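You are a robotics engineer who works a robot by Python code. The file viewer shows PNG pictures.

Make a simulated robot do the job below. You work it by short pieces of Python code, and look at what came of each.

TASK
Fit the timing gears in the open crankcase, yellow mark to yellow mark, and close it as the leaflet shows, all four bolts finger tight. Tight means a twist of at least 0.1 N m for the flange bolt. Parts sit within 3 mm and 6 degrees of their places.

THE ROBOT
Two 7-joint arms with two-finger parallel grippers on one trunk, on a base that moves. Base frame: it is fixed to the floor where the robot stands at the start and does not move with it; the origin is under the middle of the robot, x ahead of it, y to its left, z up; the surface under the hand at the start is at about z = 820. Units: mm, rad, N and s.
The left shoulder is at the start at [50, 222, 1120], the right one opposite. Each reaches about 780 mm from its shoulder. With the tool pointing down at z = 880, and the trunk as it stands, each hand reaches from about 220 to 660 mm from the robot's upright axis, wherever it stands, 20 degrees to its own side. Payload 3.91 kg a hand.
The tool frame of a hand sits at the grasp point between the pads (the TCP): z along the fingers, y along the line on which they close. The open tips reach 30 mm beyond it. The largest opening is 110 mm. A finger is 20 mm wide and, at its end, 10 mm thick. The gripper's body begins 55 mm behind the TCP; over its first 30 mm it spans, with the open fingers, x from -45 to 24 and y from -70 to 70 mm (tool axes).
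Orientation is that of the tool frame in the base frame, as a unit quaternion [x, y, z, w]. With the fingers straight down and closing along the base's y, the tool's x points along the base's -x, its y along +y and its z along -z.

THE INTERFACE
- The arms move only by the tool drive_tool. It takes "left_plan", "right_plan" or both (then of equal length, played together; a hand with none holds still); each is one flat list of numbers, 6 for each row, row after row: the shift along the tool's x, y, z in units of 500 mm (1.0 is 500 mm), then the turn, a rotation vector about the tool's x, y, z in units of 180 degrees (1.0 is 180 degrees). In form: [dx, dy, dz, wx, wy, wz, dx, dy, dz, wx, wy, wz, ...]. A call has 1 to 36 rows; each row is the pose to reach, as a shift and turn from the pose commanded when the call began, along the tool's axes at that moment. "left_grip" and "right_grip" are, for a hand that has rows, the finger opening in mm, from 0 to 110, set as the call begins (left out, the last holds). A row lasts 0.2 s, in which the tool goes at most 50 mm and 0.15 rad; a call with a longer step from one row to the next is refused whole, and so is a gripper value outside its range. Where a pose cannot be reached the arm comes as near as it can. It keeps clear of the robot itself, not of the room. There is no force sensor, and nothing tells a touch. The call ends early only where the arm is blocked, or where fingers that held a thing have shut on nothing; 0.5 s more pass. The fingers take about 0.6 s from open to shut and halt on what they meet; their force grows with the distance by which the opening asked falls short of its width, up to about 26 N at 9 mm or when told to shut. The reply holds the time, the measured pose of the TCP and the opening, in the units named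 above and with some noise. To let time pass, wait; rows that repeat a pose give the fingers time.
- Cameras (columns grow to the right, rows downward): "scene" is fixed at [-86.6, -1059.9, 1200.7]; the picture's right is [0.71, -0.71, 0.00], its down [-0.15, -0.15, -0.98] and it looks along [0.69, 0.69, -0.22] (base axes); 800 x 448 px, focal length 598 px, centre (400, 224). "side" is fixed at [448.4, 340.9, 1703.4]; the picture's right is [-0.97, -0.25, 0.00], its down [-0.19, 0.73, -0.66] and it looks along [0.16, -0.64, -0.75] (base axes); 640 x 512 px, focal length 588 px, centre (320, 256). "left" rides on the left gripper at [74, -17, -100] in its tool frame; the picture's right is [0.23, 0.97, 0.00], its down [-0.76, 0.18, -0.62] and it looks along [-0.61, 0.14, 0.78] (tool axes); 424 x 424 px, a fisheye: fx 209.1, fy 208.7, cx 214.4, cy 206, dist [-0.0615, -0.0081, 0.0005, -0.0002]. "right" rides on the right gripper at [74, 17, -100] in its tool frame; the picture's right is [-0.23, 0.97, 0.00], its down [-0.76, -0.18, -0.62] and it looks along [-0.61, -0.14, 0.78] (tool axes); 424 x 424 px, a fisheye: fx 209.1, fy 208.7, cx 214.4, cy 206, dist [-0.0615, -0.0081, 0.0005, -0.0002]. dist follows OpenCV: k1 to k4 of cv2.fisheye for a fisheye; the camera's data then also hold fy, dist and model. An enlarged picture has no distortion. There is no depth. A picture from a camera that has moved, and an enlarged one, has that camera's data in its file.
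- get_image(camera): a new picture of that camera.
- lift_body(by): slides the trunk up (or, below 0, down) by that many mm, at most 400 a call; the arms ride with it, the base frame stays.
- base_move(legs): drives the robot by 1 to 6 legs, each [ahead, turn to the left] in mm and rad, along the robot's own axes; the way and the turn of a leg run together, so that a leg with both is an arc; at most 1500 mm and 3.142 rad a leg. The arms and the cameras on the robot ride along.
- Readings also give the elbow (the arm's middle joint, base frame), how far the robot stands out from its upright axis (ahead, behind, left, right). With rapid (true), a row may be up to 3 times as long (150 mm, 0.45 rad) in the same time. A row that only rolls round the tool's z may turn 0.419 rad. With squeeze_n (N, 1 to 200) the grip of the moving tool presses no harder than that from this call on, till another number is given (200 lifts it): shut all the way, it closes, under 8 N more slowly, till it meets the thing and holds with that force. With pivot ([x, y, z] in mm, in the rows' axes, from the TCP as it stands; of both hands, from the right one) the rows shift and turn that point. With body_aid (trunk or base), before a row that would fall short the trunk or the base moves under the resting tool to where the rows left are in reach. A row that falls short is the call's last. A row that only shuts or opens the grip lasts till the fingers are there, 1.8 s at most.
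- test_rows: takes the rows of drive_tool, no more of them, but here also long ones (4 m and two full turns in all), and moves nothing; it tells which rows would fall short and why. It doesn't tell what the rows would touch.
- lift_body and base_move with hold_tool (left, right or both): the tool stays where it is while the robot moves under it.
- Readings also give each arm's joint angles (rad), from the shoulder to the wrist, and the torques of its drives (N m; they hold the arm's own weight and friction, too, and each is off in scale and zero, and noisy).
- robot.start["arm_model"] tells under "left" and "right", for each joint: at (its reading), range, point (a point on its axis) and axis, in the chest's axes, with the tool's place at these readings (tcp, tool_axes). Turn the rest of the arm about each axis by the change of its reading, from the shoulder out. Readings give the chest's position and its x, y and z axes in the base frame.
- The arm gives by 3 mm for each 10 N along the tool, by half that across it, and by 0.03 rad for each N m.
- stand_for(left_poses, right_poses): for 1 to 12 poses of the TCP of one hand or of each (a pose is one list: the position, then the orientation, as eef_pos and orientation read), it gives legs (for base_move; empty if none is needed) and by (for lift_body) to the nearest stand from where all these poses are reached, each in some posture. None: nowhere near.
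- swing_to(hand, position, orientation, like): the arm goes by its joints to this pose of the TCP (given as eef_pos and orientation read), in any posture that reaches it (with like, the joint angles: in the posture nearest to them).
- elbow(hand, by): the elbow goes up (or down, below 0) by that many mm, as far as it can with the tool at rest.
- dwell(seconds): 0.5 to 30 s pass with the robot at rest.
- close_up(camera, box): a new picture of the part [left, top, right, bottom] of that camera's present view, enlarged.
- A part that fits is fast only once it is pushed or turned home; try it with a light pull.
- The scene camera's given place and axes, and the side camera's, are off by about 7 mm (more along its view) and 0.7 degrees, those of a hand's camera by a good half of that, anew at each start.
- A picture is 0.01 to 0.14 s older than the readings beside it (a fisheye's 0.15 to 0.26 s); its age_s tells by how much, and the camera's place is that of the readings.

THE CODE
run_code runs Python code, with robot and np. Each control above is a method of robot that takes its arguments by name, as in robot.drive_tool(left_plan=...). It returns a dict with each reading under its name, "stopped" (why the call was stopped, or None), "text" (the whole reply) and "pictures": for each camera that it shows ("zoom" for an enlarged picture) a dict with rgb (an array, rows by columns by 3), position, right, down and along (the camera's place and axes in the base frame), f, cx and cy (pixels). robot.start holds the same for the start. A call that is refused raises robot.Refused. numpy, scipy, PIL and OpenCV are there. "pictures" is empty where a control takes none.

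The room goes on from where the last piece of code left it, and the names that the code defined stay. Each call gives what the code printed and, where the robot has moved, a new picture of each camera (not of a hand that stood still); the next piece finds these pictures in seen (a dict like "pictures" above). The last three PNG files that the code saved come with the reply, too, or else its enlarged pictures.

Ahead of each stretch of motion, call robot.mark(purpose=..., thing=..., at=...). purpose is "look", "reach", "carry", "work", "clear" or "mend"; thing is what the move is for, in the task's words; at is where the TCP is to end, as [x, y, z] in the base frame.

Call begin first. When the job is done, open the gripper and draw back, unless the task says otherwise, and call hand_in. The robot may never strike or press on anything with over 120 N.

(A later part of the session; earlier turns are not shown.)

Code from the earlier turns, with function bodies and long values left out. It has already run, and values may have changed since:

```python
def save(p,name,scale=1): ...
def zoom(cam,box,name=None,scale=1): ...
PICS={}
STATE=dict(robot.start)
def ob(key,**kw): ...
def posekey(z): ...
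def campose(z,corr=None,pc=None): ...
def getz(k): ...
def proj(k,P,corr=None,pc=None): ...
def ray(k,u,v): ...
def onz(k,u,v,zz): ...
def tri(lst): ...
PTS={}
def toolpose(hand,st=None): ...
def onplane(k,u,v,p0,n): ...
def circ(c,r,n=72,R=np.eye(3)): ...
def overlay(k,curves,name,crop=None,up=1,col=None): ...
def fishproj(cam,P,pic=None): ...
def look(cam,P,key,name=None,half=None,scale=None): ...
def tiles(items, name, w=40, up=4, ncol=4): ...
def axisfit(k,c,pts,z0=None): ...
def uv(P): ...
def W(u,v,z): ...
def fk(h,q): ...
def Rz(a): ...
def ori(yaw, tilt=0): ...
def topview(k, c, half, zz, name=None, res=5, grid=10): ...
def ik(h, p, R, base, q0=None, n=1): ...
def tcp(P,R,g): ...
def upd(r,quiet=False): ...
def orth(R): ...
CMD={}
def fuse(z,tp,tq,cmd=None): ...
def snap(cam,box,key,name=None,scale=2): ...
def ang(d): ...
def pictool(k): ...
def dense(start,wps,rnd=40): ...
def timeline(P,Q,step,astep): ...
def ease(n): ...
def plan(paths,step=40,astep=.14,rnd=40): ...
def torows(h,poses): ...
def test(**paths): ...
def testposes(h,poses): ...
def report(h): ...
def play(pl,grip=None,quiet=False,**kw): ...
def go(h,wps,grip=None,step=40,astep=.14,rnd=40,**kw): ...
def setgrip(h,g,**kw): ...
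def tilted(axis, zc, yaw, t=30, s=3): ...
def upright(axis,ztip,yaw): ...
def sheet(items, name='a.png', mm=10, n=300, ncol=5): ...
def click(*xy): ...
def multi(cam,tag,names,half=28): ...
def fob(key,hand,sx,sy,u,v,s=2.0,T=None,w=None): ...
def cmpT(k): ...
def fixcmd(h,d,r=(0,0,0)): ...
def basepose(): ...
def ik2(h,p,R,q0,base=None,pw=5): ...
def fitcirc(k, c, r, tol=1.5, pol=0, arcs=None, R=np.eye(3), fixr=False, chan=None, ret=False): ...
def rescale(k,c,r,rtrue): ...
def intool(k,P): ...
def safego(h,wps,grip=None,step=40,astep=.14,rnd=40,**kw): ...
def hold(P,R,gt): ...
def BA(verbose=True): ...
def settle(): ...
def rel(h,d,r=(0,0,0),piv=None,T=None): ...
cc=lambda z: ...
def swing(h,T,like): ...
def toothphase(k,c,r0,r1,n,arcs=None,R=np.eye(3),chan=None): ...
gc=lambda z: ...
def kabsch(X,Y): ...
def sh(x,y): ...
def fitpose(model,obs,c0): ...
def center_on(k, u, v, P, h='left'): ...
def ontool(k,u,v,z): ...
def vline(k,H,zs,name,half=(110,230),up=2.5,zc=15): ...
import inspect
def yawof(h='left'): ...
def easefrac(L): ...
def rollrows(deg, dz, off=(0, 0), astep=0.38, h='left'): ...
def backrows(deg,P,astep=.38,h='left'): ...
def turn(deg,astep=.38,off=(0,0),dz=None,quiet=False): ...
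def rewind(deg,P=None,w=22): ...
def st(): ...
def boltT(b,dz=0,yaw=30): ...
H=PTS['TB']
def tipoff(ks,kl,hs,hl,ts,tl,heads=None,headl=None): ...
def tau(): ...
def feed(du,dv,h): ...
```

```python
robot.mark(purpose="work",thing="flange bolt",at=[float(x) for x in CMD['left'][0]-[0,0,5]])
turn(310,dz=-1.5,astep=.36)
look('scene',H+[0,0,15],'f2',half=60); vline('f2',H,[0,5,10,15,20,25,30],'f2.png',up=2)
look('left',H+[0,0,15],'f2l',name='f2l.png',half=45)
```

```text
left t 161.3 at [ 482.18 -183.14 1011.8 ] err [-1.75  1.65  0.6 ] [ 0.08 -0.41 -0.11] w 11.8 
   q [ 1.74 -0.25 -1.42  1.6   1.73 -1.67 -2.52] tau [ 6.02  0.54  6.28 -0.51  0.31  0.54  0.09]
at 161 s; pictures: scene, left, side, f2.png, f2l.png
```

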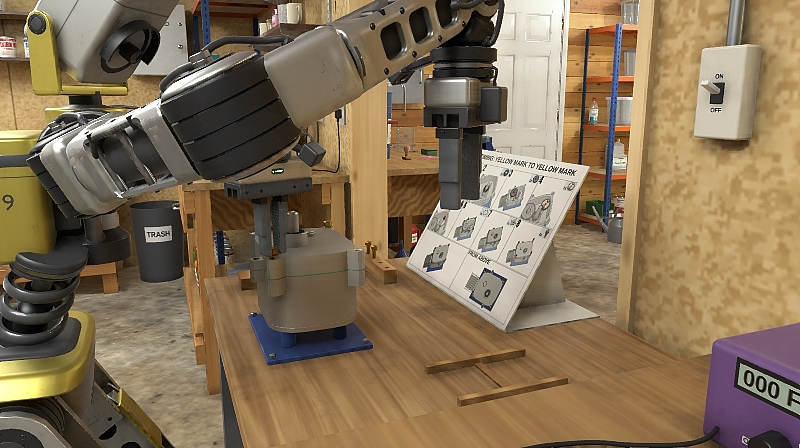

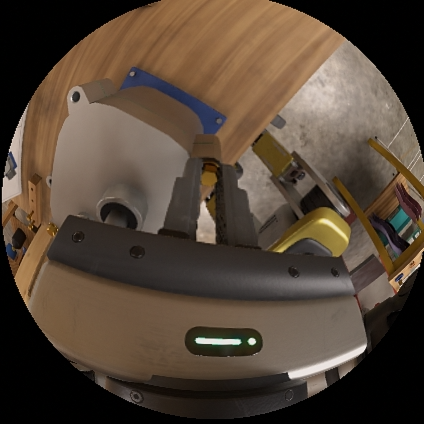

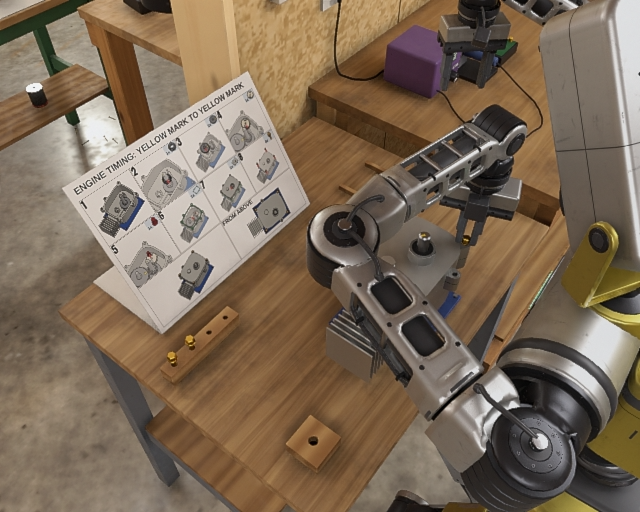

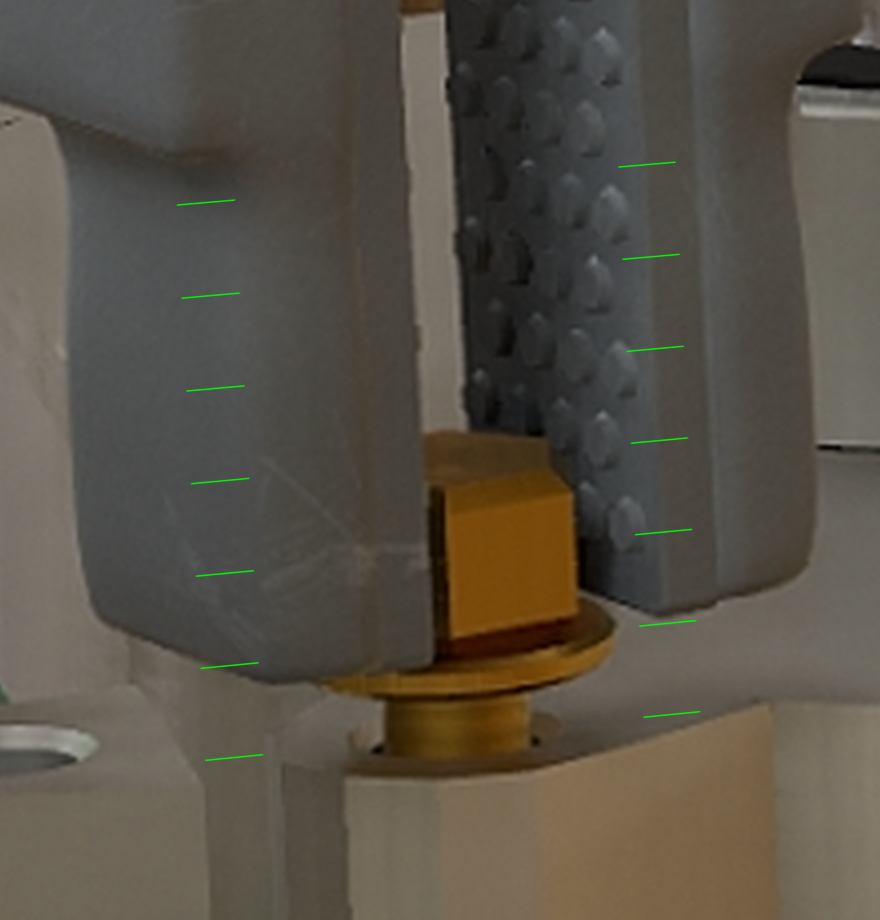

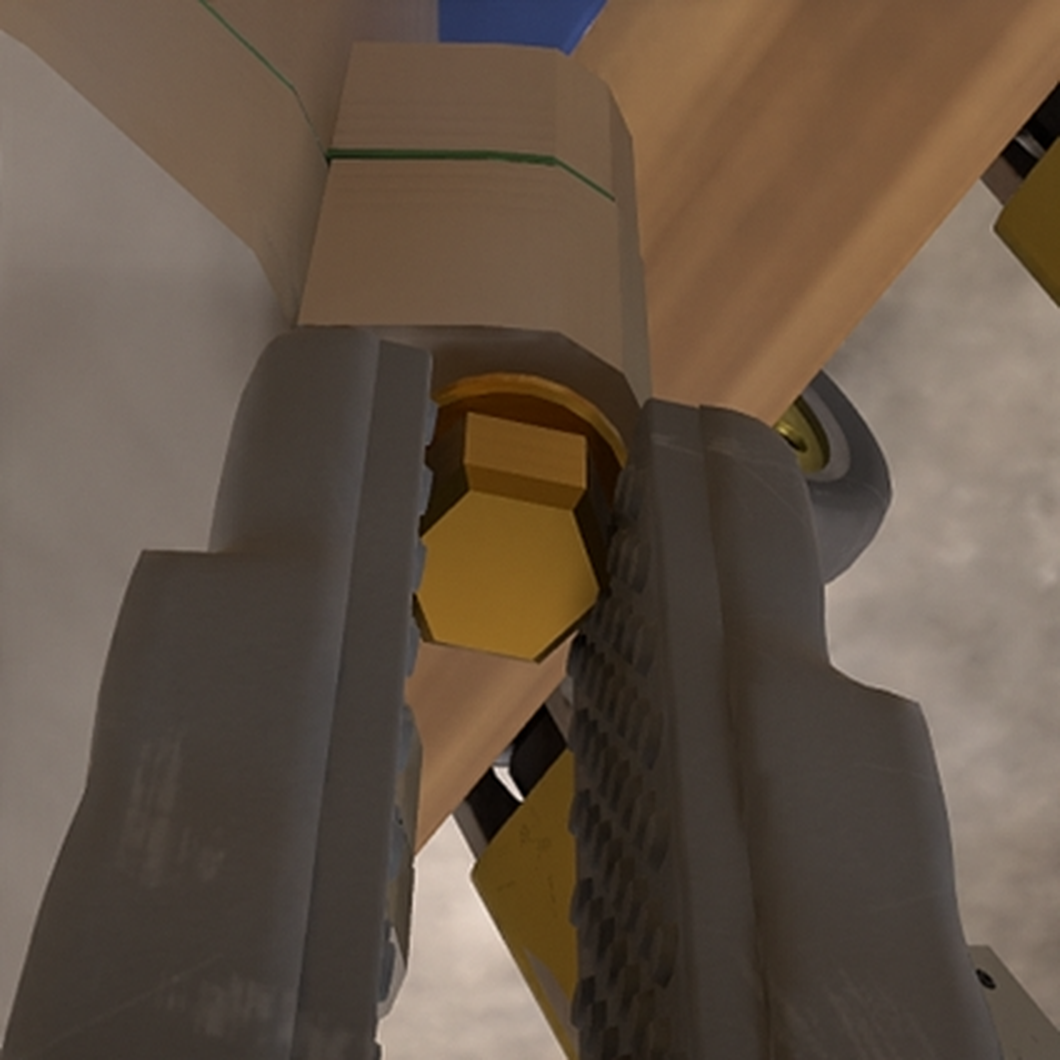

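```python
def stroke(raise_=0,deg=300,back=300):
    rewind(back,CMD['left'][0]+[0,0,raise_])
    w=STATE['left_gripper_width']
    if not 11.2<w<12.7: raise RuntimeError('width %s'%w)
    turn(deg)
    w,tq,q=st()
    if w>12.7 or tq<-.1: raise RuntimeError('early load %s'%(st(),))
stroke(1.6)
look('scene',H+[0,0,15],'f3',half=60); vline('f3',H,[0,5,10,15,20,25,30],'f3.png',up=2)
stroke(); stroke()
look('scene',H+[0,0,15],'f4',half=60); vline('f4',H,[0,5,10,15,20,25,30],'f4.png',up=2)
```

```text
left t 165.3 at [ 482.85 -183.17 1011.5 ] err [-1.08  1.62 -1.3 ] [ 0.23 -0.11  0.05] w 21.9 
   q [ 2.28 -0.28 -1.82  1.59  2.29 -1.19  2.48] tau [ 5.93  7.67  4.84 -2.52 -0.06 -0.01  0.04]
left t 165.8 at [ 483.03 -183.09 1011.5 ] err [-0.9  1.7 -1.3] [-0.07  0.09  0.16] w 12.2 
   q [ 2.28 -0.27 -1.82  1.6   2.29 -1.19  2.48] tau [ 5.93  7.1   4.8  -2.59  0.04  0.07  0.08]
left t 169.4 at [ 483.03 -184.84 1011.  ] err [-0.89 -0.05 -0.76] [-0.14 -0.32 -0.19] w 12.2 
   q [ 1.75 -0.25 -1.43  1.6   1.74 -1.66 -2.52] tau [ 6.06  1.48  6.59 -0.29  0.42 -0.13  0.05]
left t 173.3 at [ 483.   -184.52 1011.8 ] err [-0.92  0.27  0.04] [ 0.23 -0.11  0.3 ] w 21.8 
   q [ 2.27 -0.28 -1.81  1.6   2.28 -1.2   2.49] tau [ 6.17  7.35  4.87 -2.38  0.06  0.2   0.14]
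left t 173.8 at [ 483.31 -184.71 1011.8 ] err [-0.62  0.07  0.04] [ 0.14 -0.18  0.3 ] w 12.0 
   q [ 2.27 -0.28 -1.81  1.6   2.28 -1.19  2.5 ] tau [ 5.52  7.25  5.12 -2.43  0.17 -0.11  0.03]
left t 177.4 at [ 483.53 -183.74 1010.  ] err [-0.39  1.05 -0.72] [-0.18 -0.42 -0.19] w 12.0 
   q [ 1.74 -0.25 -1.42  1.6   1.73 -1.67 -2.52] tau [ 6.5   1.7   6.92 -0.57  0.32 -0.2   0.07]
left t 181.3 at [ 482.87 -184.47 1010.3 ] err [-1.06  0.32 -0.42] [-0.09 -0.07  0.19] w 21.9 
   q [ 2.26 -0.27 -1.81  1.6   2.27 -1.2   2.5 ] tau [ 6.03  7.94  5.14 -2.46 -0.04  0.13  0.08]
left t 181.9 at [ 482.83 -184.38 1010.5 ] err [-1.1   0.41 -0.22] [0.   0.   0.19] w 11.9 
   q [ 2.26 -0.27 -1.81  1.6   2.27 -1.2   2.5 ] tau [ 5.89  6.85  4.83 -2.72  0.01  0.01  0.06]
left t 185.5 at [ 483.34 -184.04 1008.9 ] err [-0.59  0.74 -0.78] [-0.07 -0.47  0.05] w 11.9 
   q [ 1.74 -0.25 -1.43  1.6   1.73 -1.67 -2.52] tau [ 6.2   1.04  6.7  -0.12  0.36 -0.04  0.03]
at 185 s; pictures: scene, side, f3.png, f4.png
```

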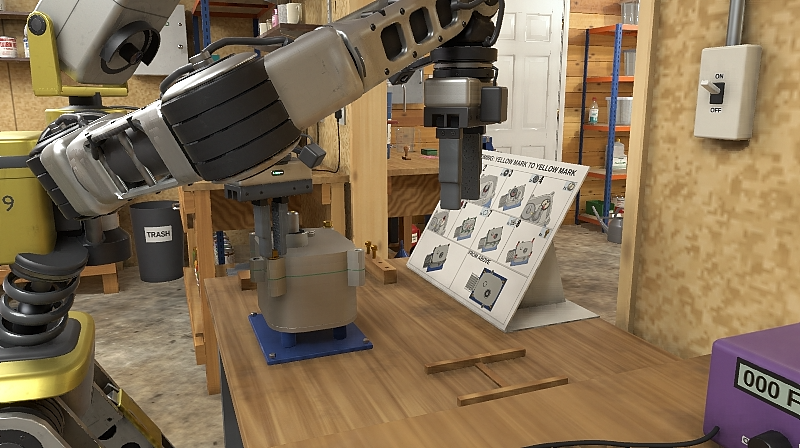

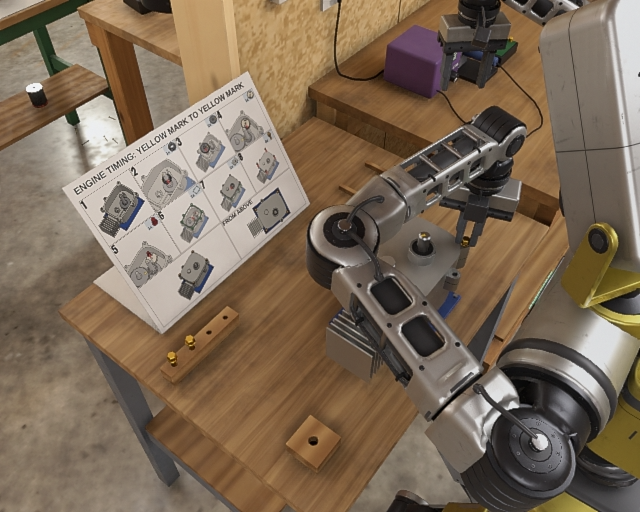

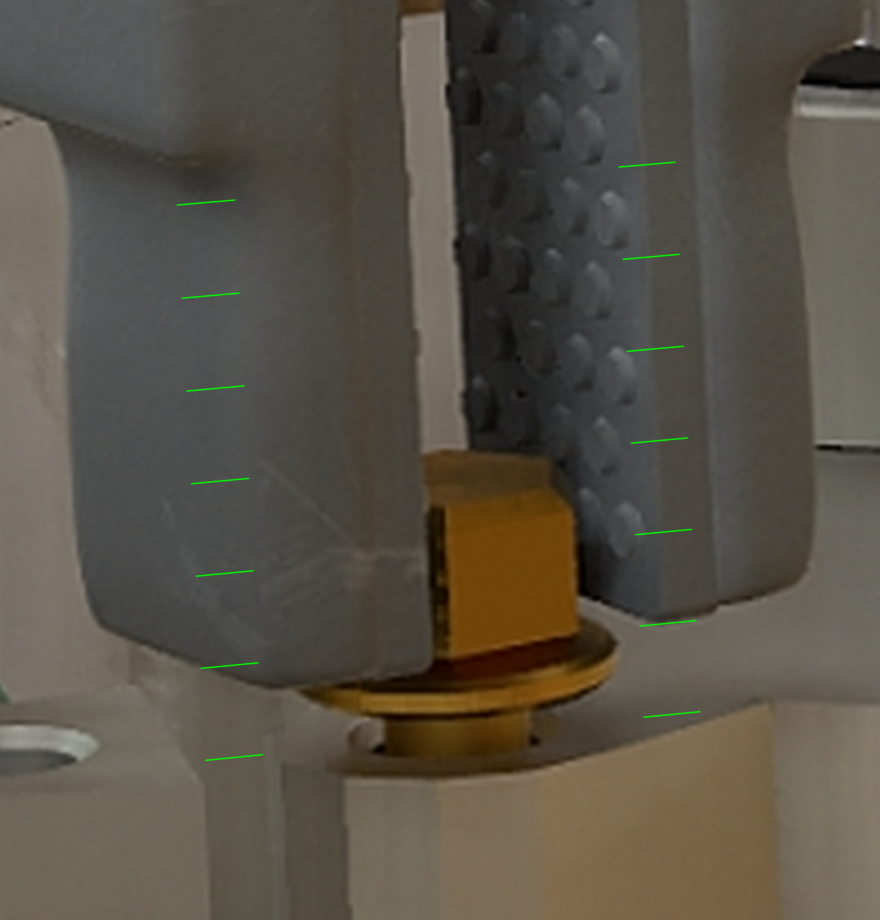

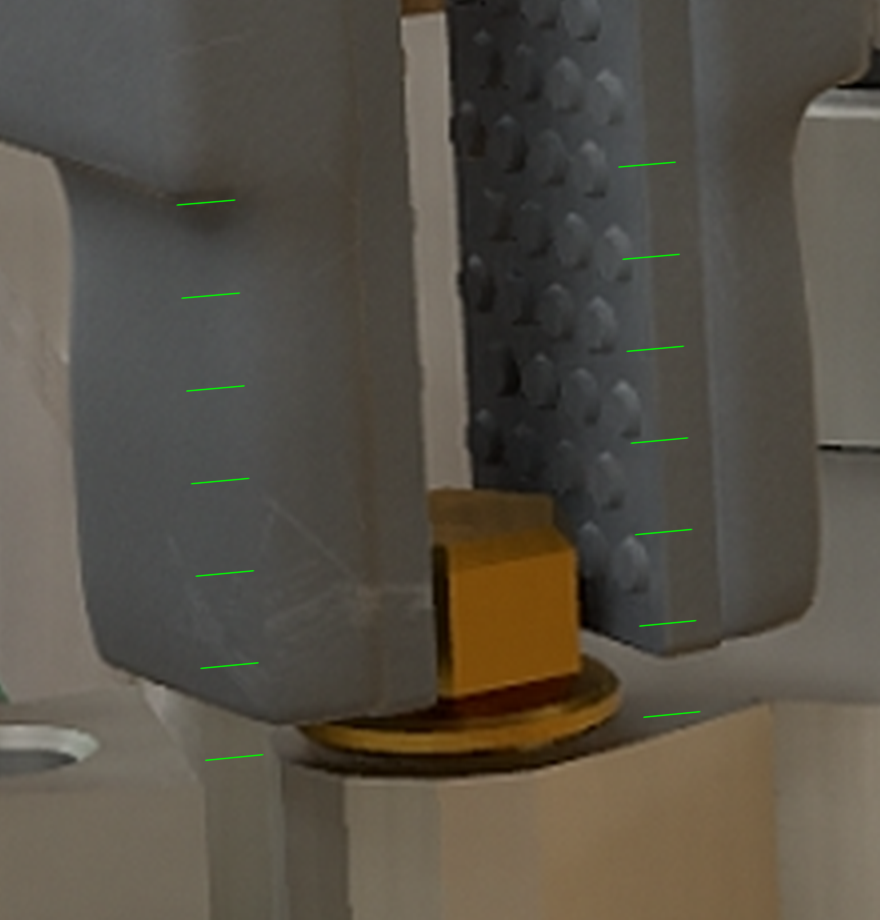

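```python
def final(first,maxdeg=305):
    rewind(300)
    w0=STATE['left_gripper_width']
    if not 11.2<w0<12.7: raise RuntimeError('width %s'%w0)
    turn(first); tot=first
    while tot<maxdeg:
        w,tq,q=st()
        if w>w0+.7 or tq<-.17: break
        d=10 if tq<-.03 else 16
        turn(d,quiet=True); tot+=d; print(tot,st())
final(248)
look('scene',H+[0,0,15],'f5',half=60); vline('f5',H,[0,5,10,15,20,25,30],'f5.png',up=2)
look('left',H+[0,0,15],'f5l',name='f5l.png',half=45)
```

```text
left t 189.6 at [ 482.61 -183.38 1008.6 ] err [-1.31  1.41 -1.08] [-0.21 -0.3   0.3 ] w 21.9 
   q [ 2.24 -0.27 -1.8   1.61  2.24 -1.2   2.52] tau [ 6.35  7.64  4.85 -2.5  -0.03  0.24  0.14]
left t 190.1 at [ 483.07 -183.18 1008.7 ] err [-0.86  1.61 -0.98] [-0.21 -0.3   0.3 ] w 11.9 
   q [ 2.24 -0.27 -1.8   1.6   2.24 -1.2   2.52] tau [ 6.02  7.38  5.22 -2.78 -0.32  0.4   0.07]
left t 193.3 at [ 483.09 -183.72 1008.1 ] err [-0.84  1.07 -0.71] [ 0.14 -0.57  0.48] w 12.3 
   q [ 1.77 -0.25 -1.45  1.6   1.76 -1.64 -1.61] tau [ 5.88  1.23  6.35 -0.29  0.23  0.69 -0.28]
at 193 s; pictures: scene, left, side, f5.png, f5l.png
```

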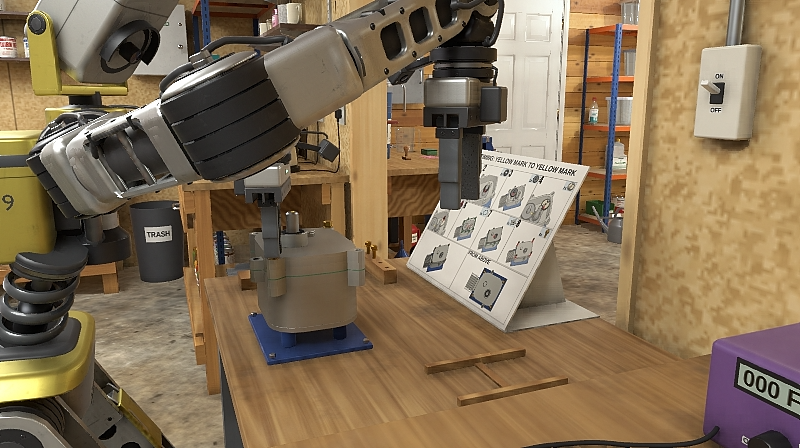

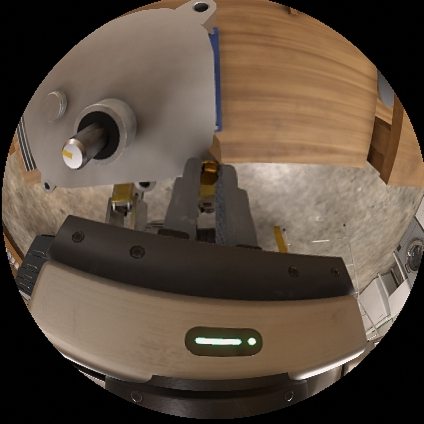

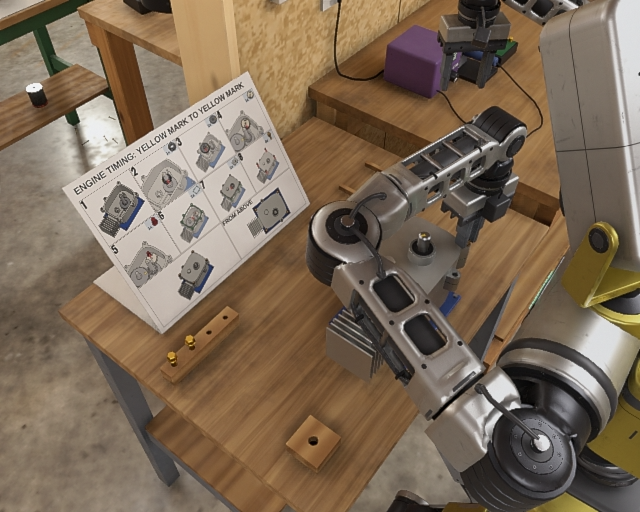

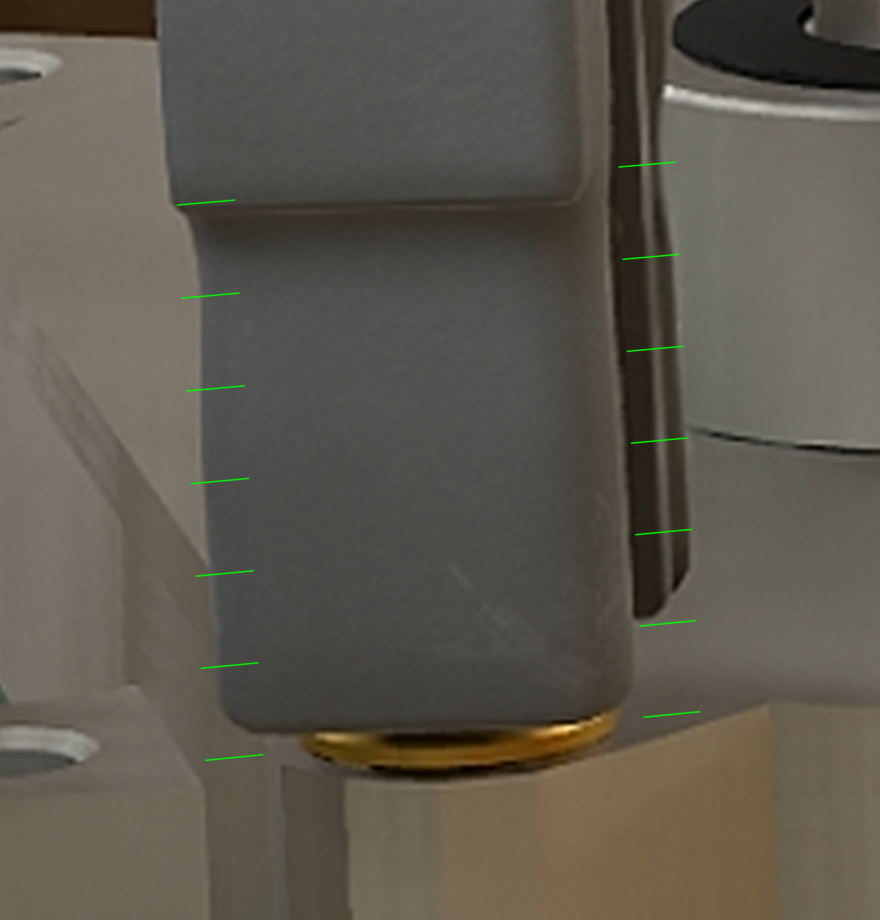

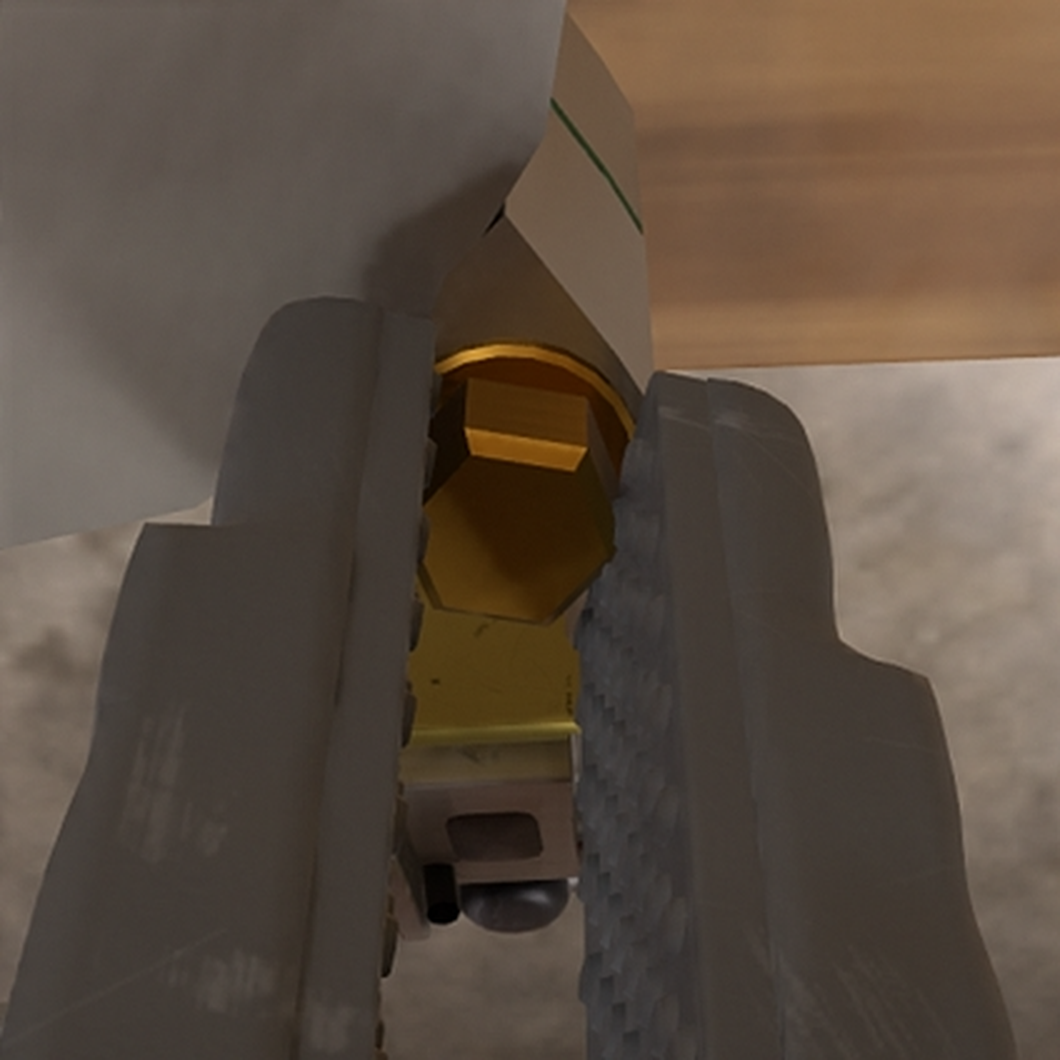

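```python
up=rel('left',(0,0,62),(0,0,20))
robot.mark(purpose="clear",thing="flange bolt",at=[float(x) for x in up[0]])
setgrip('left',24)
pre=boltT('b3',22)
robot.mark(purpose="reach",thing="flange bolt",at=[float(x) for x in boltT('b3',1.2)[0]])
safego('left',[up,(W(600,-20,1072),ori(-105)),(W(690,100,1035),ori(-35)),(W(752,185,965),ori(20)),pre],step=38,astep=.145,rnd=18)
look('scene',PTS['b3']+[0,0,10],'g0',name='g0.png',half=50)
look('left',PTS['b3']+[0,0,5],'g0l',name='g0l.png',half=45)
p,R=CMD['left']
for sx,sy in ((10,12.3),(-10,12.3),(10,-12.3)):
    print(sx,sy,proj('g0',p+R@np.array([sx,sy,30.])))
pp,RR=pictool('g0l'); print(proj('g0l',pp+RR@np.array([0,0,43.8])))
```

```text
left t 193.9 at [ 482.83 -184.38 1008.  ] err [-1.1   0.41 -0.81] [ 0.01 -0.23 -0.03] w 24.1 
   q [ 1.77 -0.25 -1.45  1.61  1.76 -1.64 -1.61] tau [ 6.22  2.35  6.39 -1.35 -0.13  0.23  0.1 ]
left t 200.4 at [765.92 198.72 922.8 ] err [0.61 1.2  0.46] [ 0.1  -0.2   0.12] w 24.1 
   q [ 1.72  0.57 -1.86  1.2   1.76 -1.42  1.09] tau [10.26 -0.19  6.2  -1.11  0.06 -0.02  0.14]
10 12.3 [683.19 422.14]
-10 12.3 [779.03 395.74]
10 -12.3 [819.6  447.88]
[549.38 573.44]
at 200 s; pictures: scene, left, side, g0.png, g0l.png
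```

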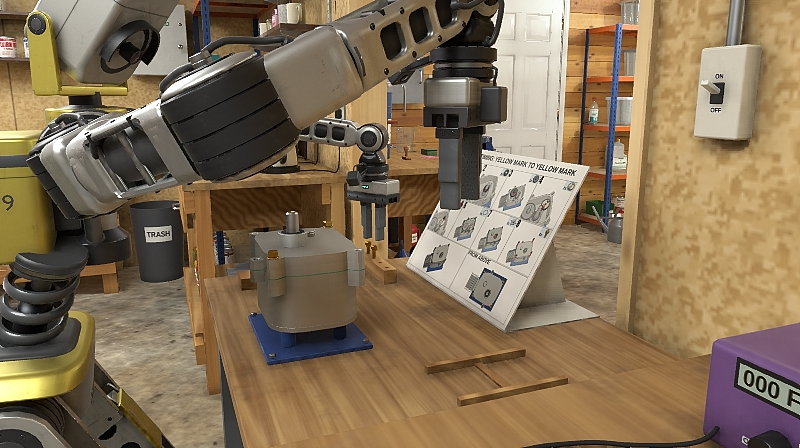

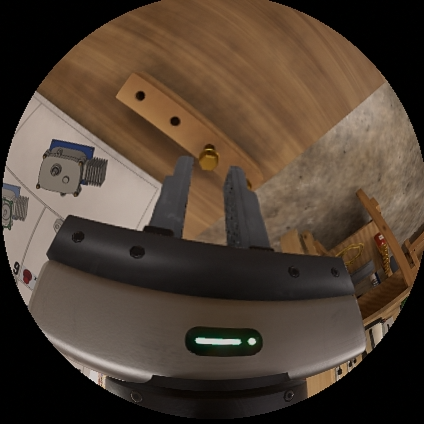

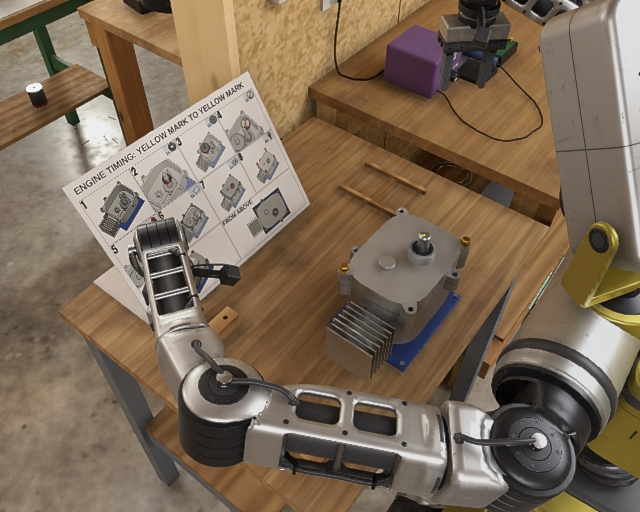

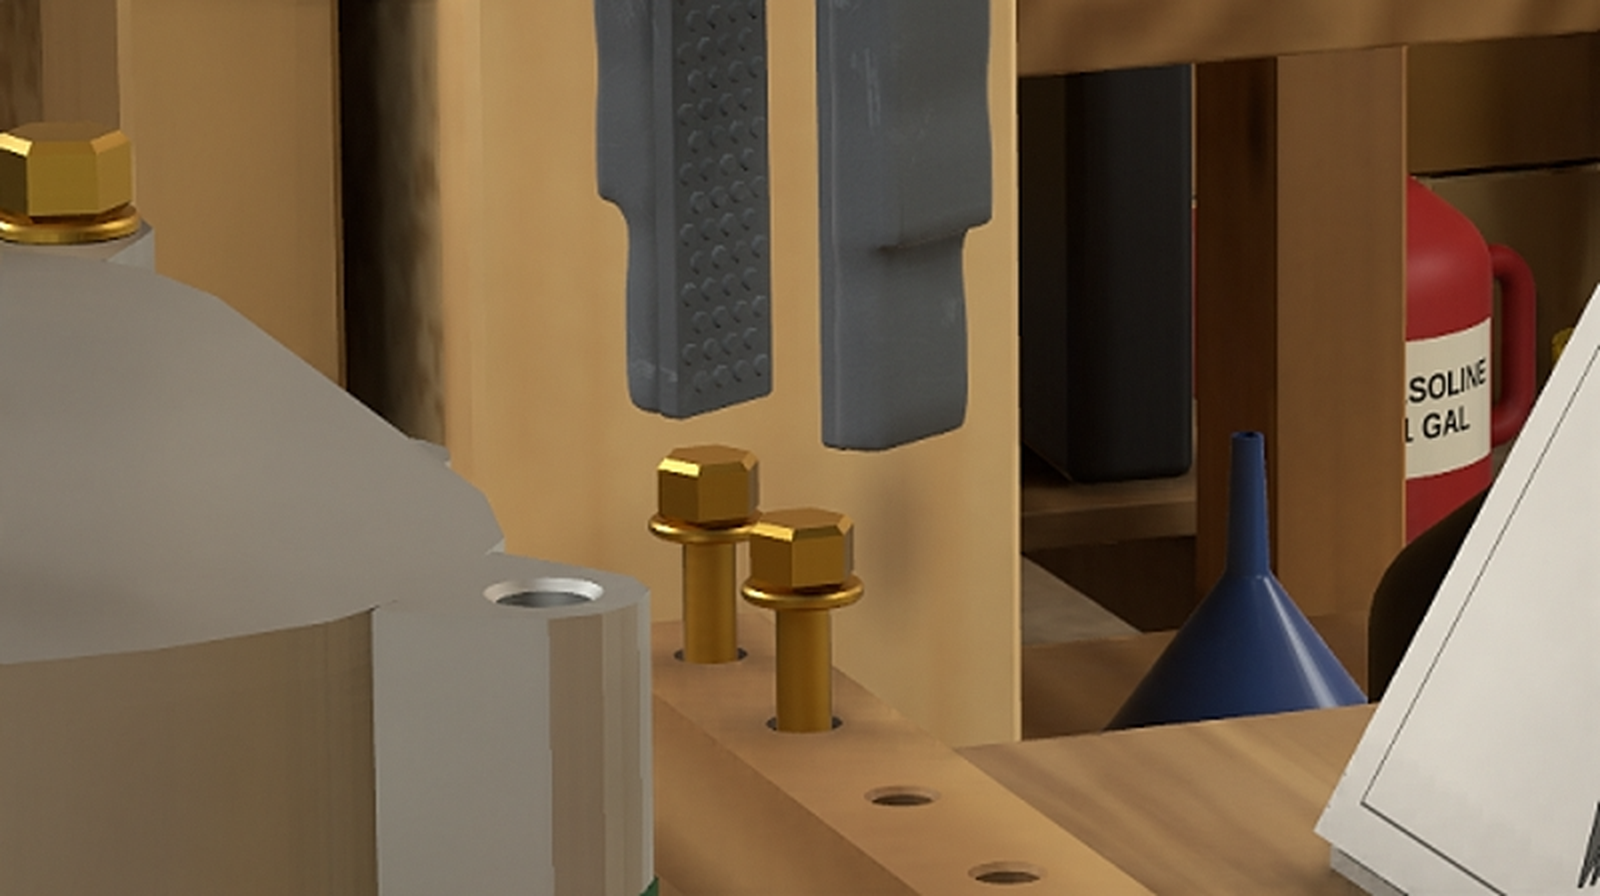

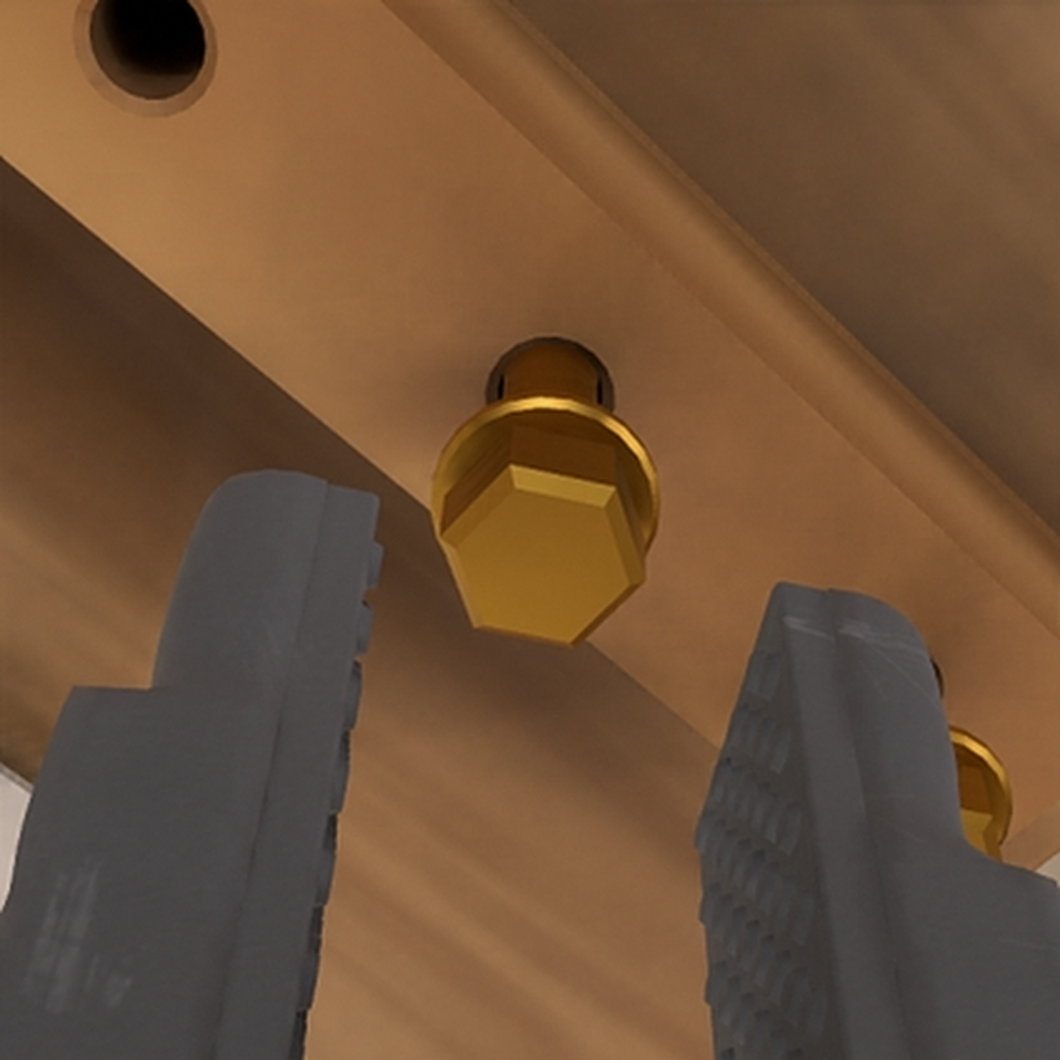

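```python
safego('left',[boltT('b3',0.1)],step=12)
setgrip('left',0)
look('scene',PTS['b3']+[0,0,0],'g1',name='g1.png',half=50)
assert 11.2<STATE['left_gripper_width']<12.7
H=PTS['TA']; AXB=H+W(0.6,0.0,0)
hov=upright(AXB,1028,66)
robot.mark(purpose="carry",thing="flange bolt",at=[float(x) for x in upright(AXB,982,60)[0]])
safego('left',[rel('left',(0,0,60)),(W(705,70,1070),ori(45)),(W(630,-120,1082),ori(60)),rel('left',(1,4,14),T=hov),hov],step=36,rnd=18)
look('scene',H+[0,0,25],'h0',name='h0.png',half=60)
look('side',H+[0,0,15],'h0s',half=55)
look('left',H+[0,0,15],'h0l',name='h0l.png',half=40)
```

```text
left t 201.1 at [764.76 198.87 898.2 ] err [-0.55  1.35 -2.24] [ 0.1  -0.2   0.01] w 24.1 
   q [ 1.67  0.57 -1.86  1.19  1.74 -1.39  1.09] tau [10.06  0.17  6.52 -1.18 -0.03  0.18  0.08]
left t 201.6 at [764.47 198.3  898.4 ] err [-0.84  0.78 -2.04] [ 0.1  -0.2  -0.11] w 12.1 
   q [ 1.67  0.57 -1.86  1.2   1.74 -1.39  1.09] tau [ 9.62  0.16  6.12 -1.52  0.07  0.02  0.11]
left t 205.4 at [ 606.71 -185.7  1057.2 ] err [-2.16 -1.52 -0.8 ] [ 0.08 -0.08 -0.36] w 12.1 
   q [ 2.04 -0.28 -1.72  1.09  2.1  -1.55  2.45] tau [ 7.88  5.52  5.42 -1.88 -0.11  0.17  0.16]
at 205 s; pictures: scene, left, side, g1.png, h0.png, h0l.png
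```

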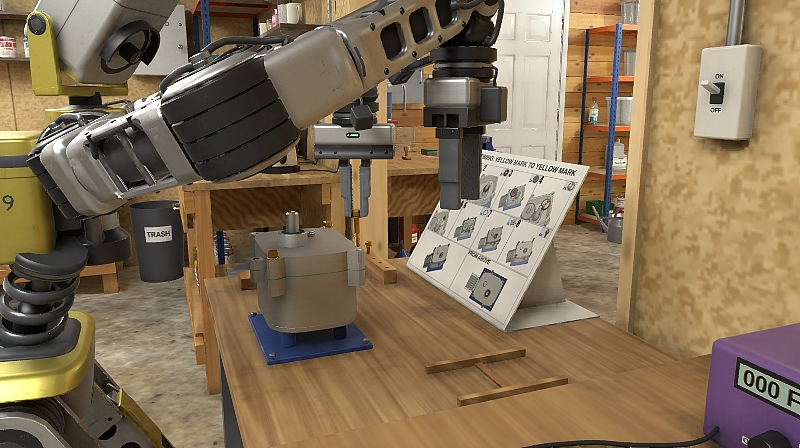

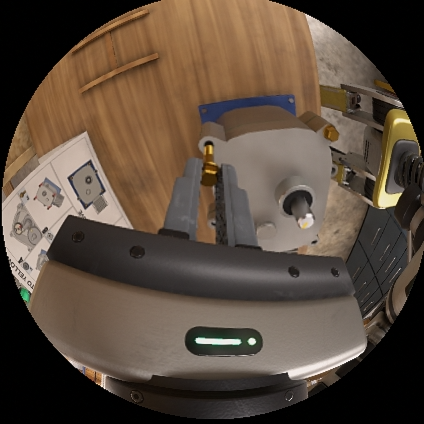

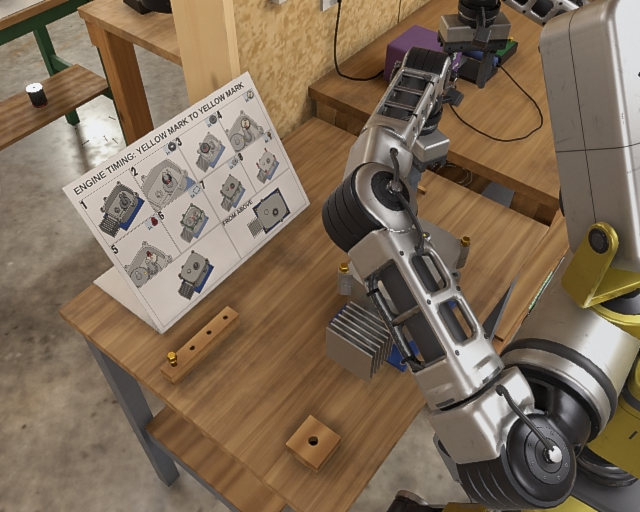

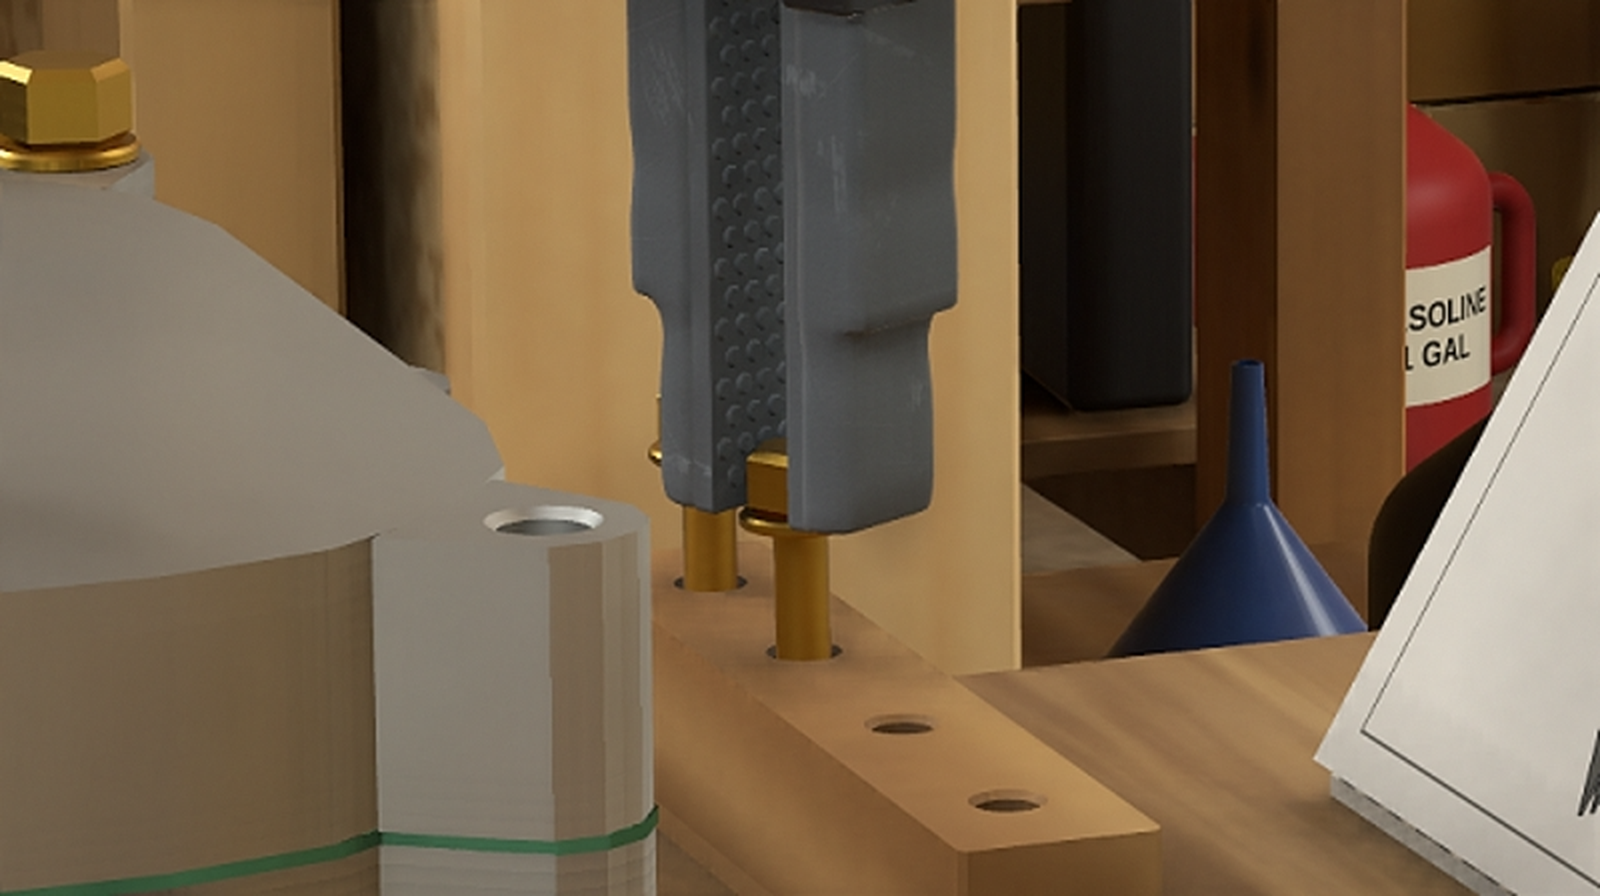

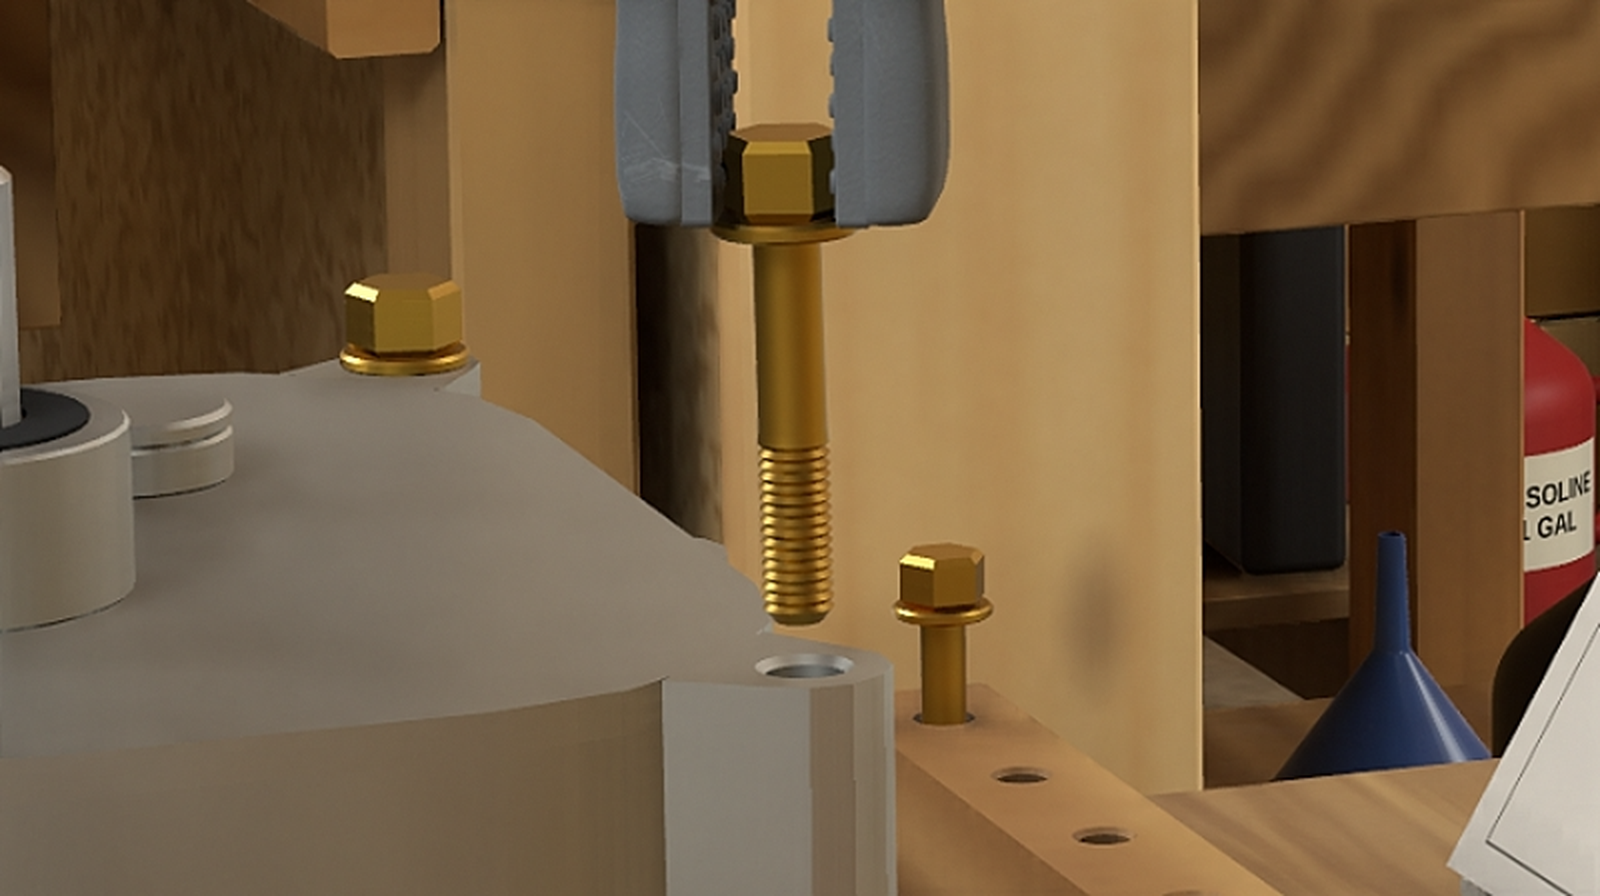

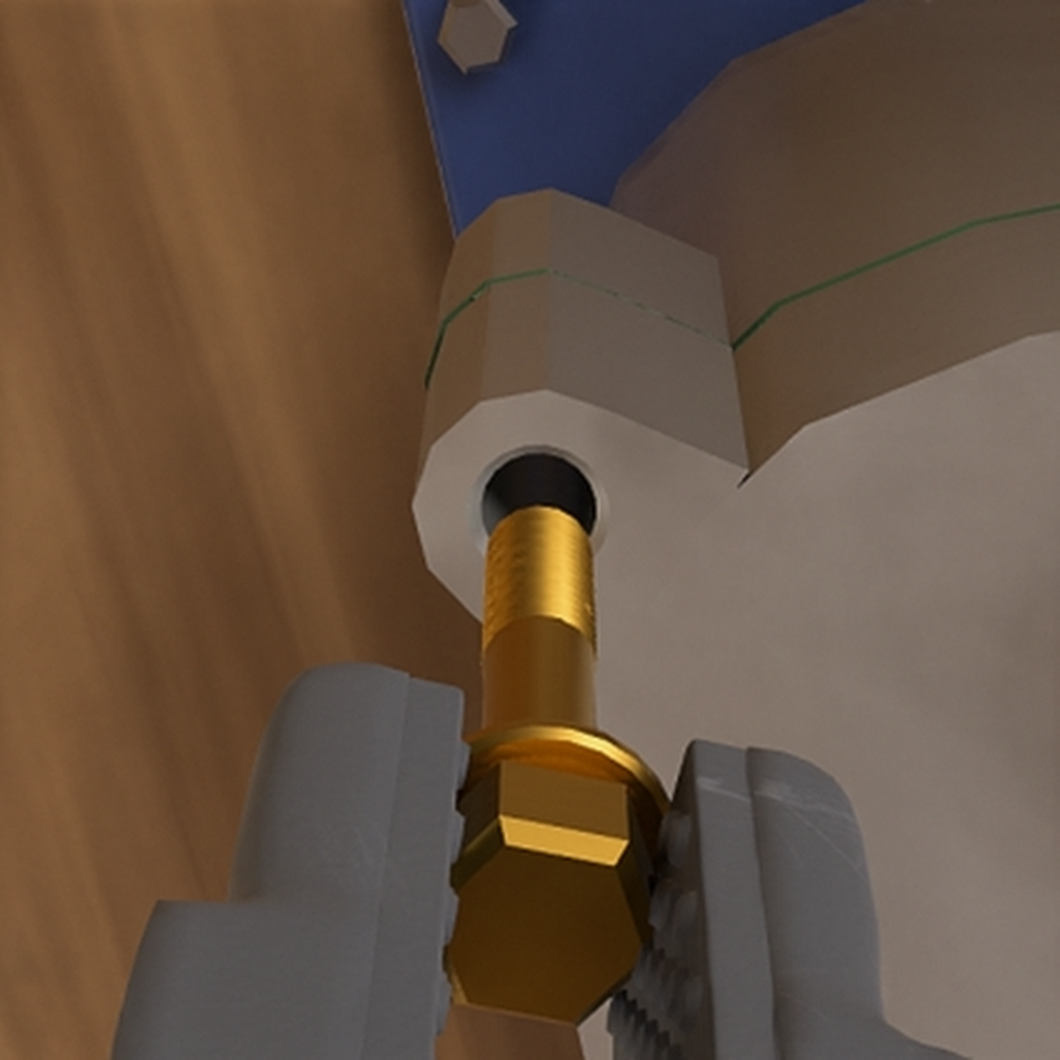

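```python
P=tipoff('h0','h0l',(804,666),(540,510),(798,618),(540,551),(781,133),(546,934))
o=uv(P-H)
assert np.hypot(o[0],o[1])<1.6
feed(0.5,0.0,5.7)
look('scene',H+[0,0,15],'h1',half=60); vline('h1',H,[0,5,10,15,20,25,30],'h1.png',up=2)
```

```text
tip [-0.02  1.17  5.24]
head [-0.88  1.8  60.16]
scene right [ 0.93 -0.37 -0.  ] left right [-0.98  0.19  0.01]
left t 207.4 at [ 608.62 -184.09 1020.3 ] err [-0.74  0.09  0.  ] [0.   0.   0.15] w 12.1 
   q [ 1.98 -0.27 -1.75  1.14  2.05 -1.48  2.48] tau [ 8.04  4.36  5.56 -1.75 -0.04  0.19  0.18]
dtau [ 0.16 -1.16  0.14  0.13  0.07  0.02  0.02]
left t 208.4 at [ 607.42 -184.07 1012.7 ] err [-1.95  0.1   1.4 ] [0.08 0.08 0.15] w 12.2 
   q [ 1.96 -0.27 -1.76  1.15  2.04 -1.47  2.48] tau [ 7.89  4.4   5.3  -2.41 -0.15  0.07  0.1 ]
dtau [ 0.01 -1.12 -0.12 -0.53 -0.04 -0.1  -0.06]
at 208 s; pictures: scene, left, side, h1.png
```

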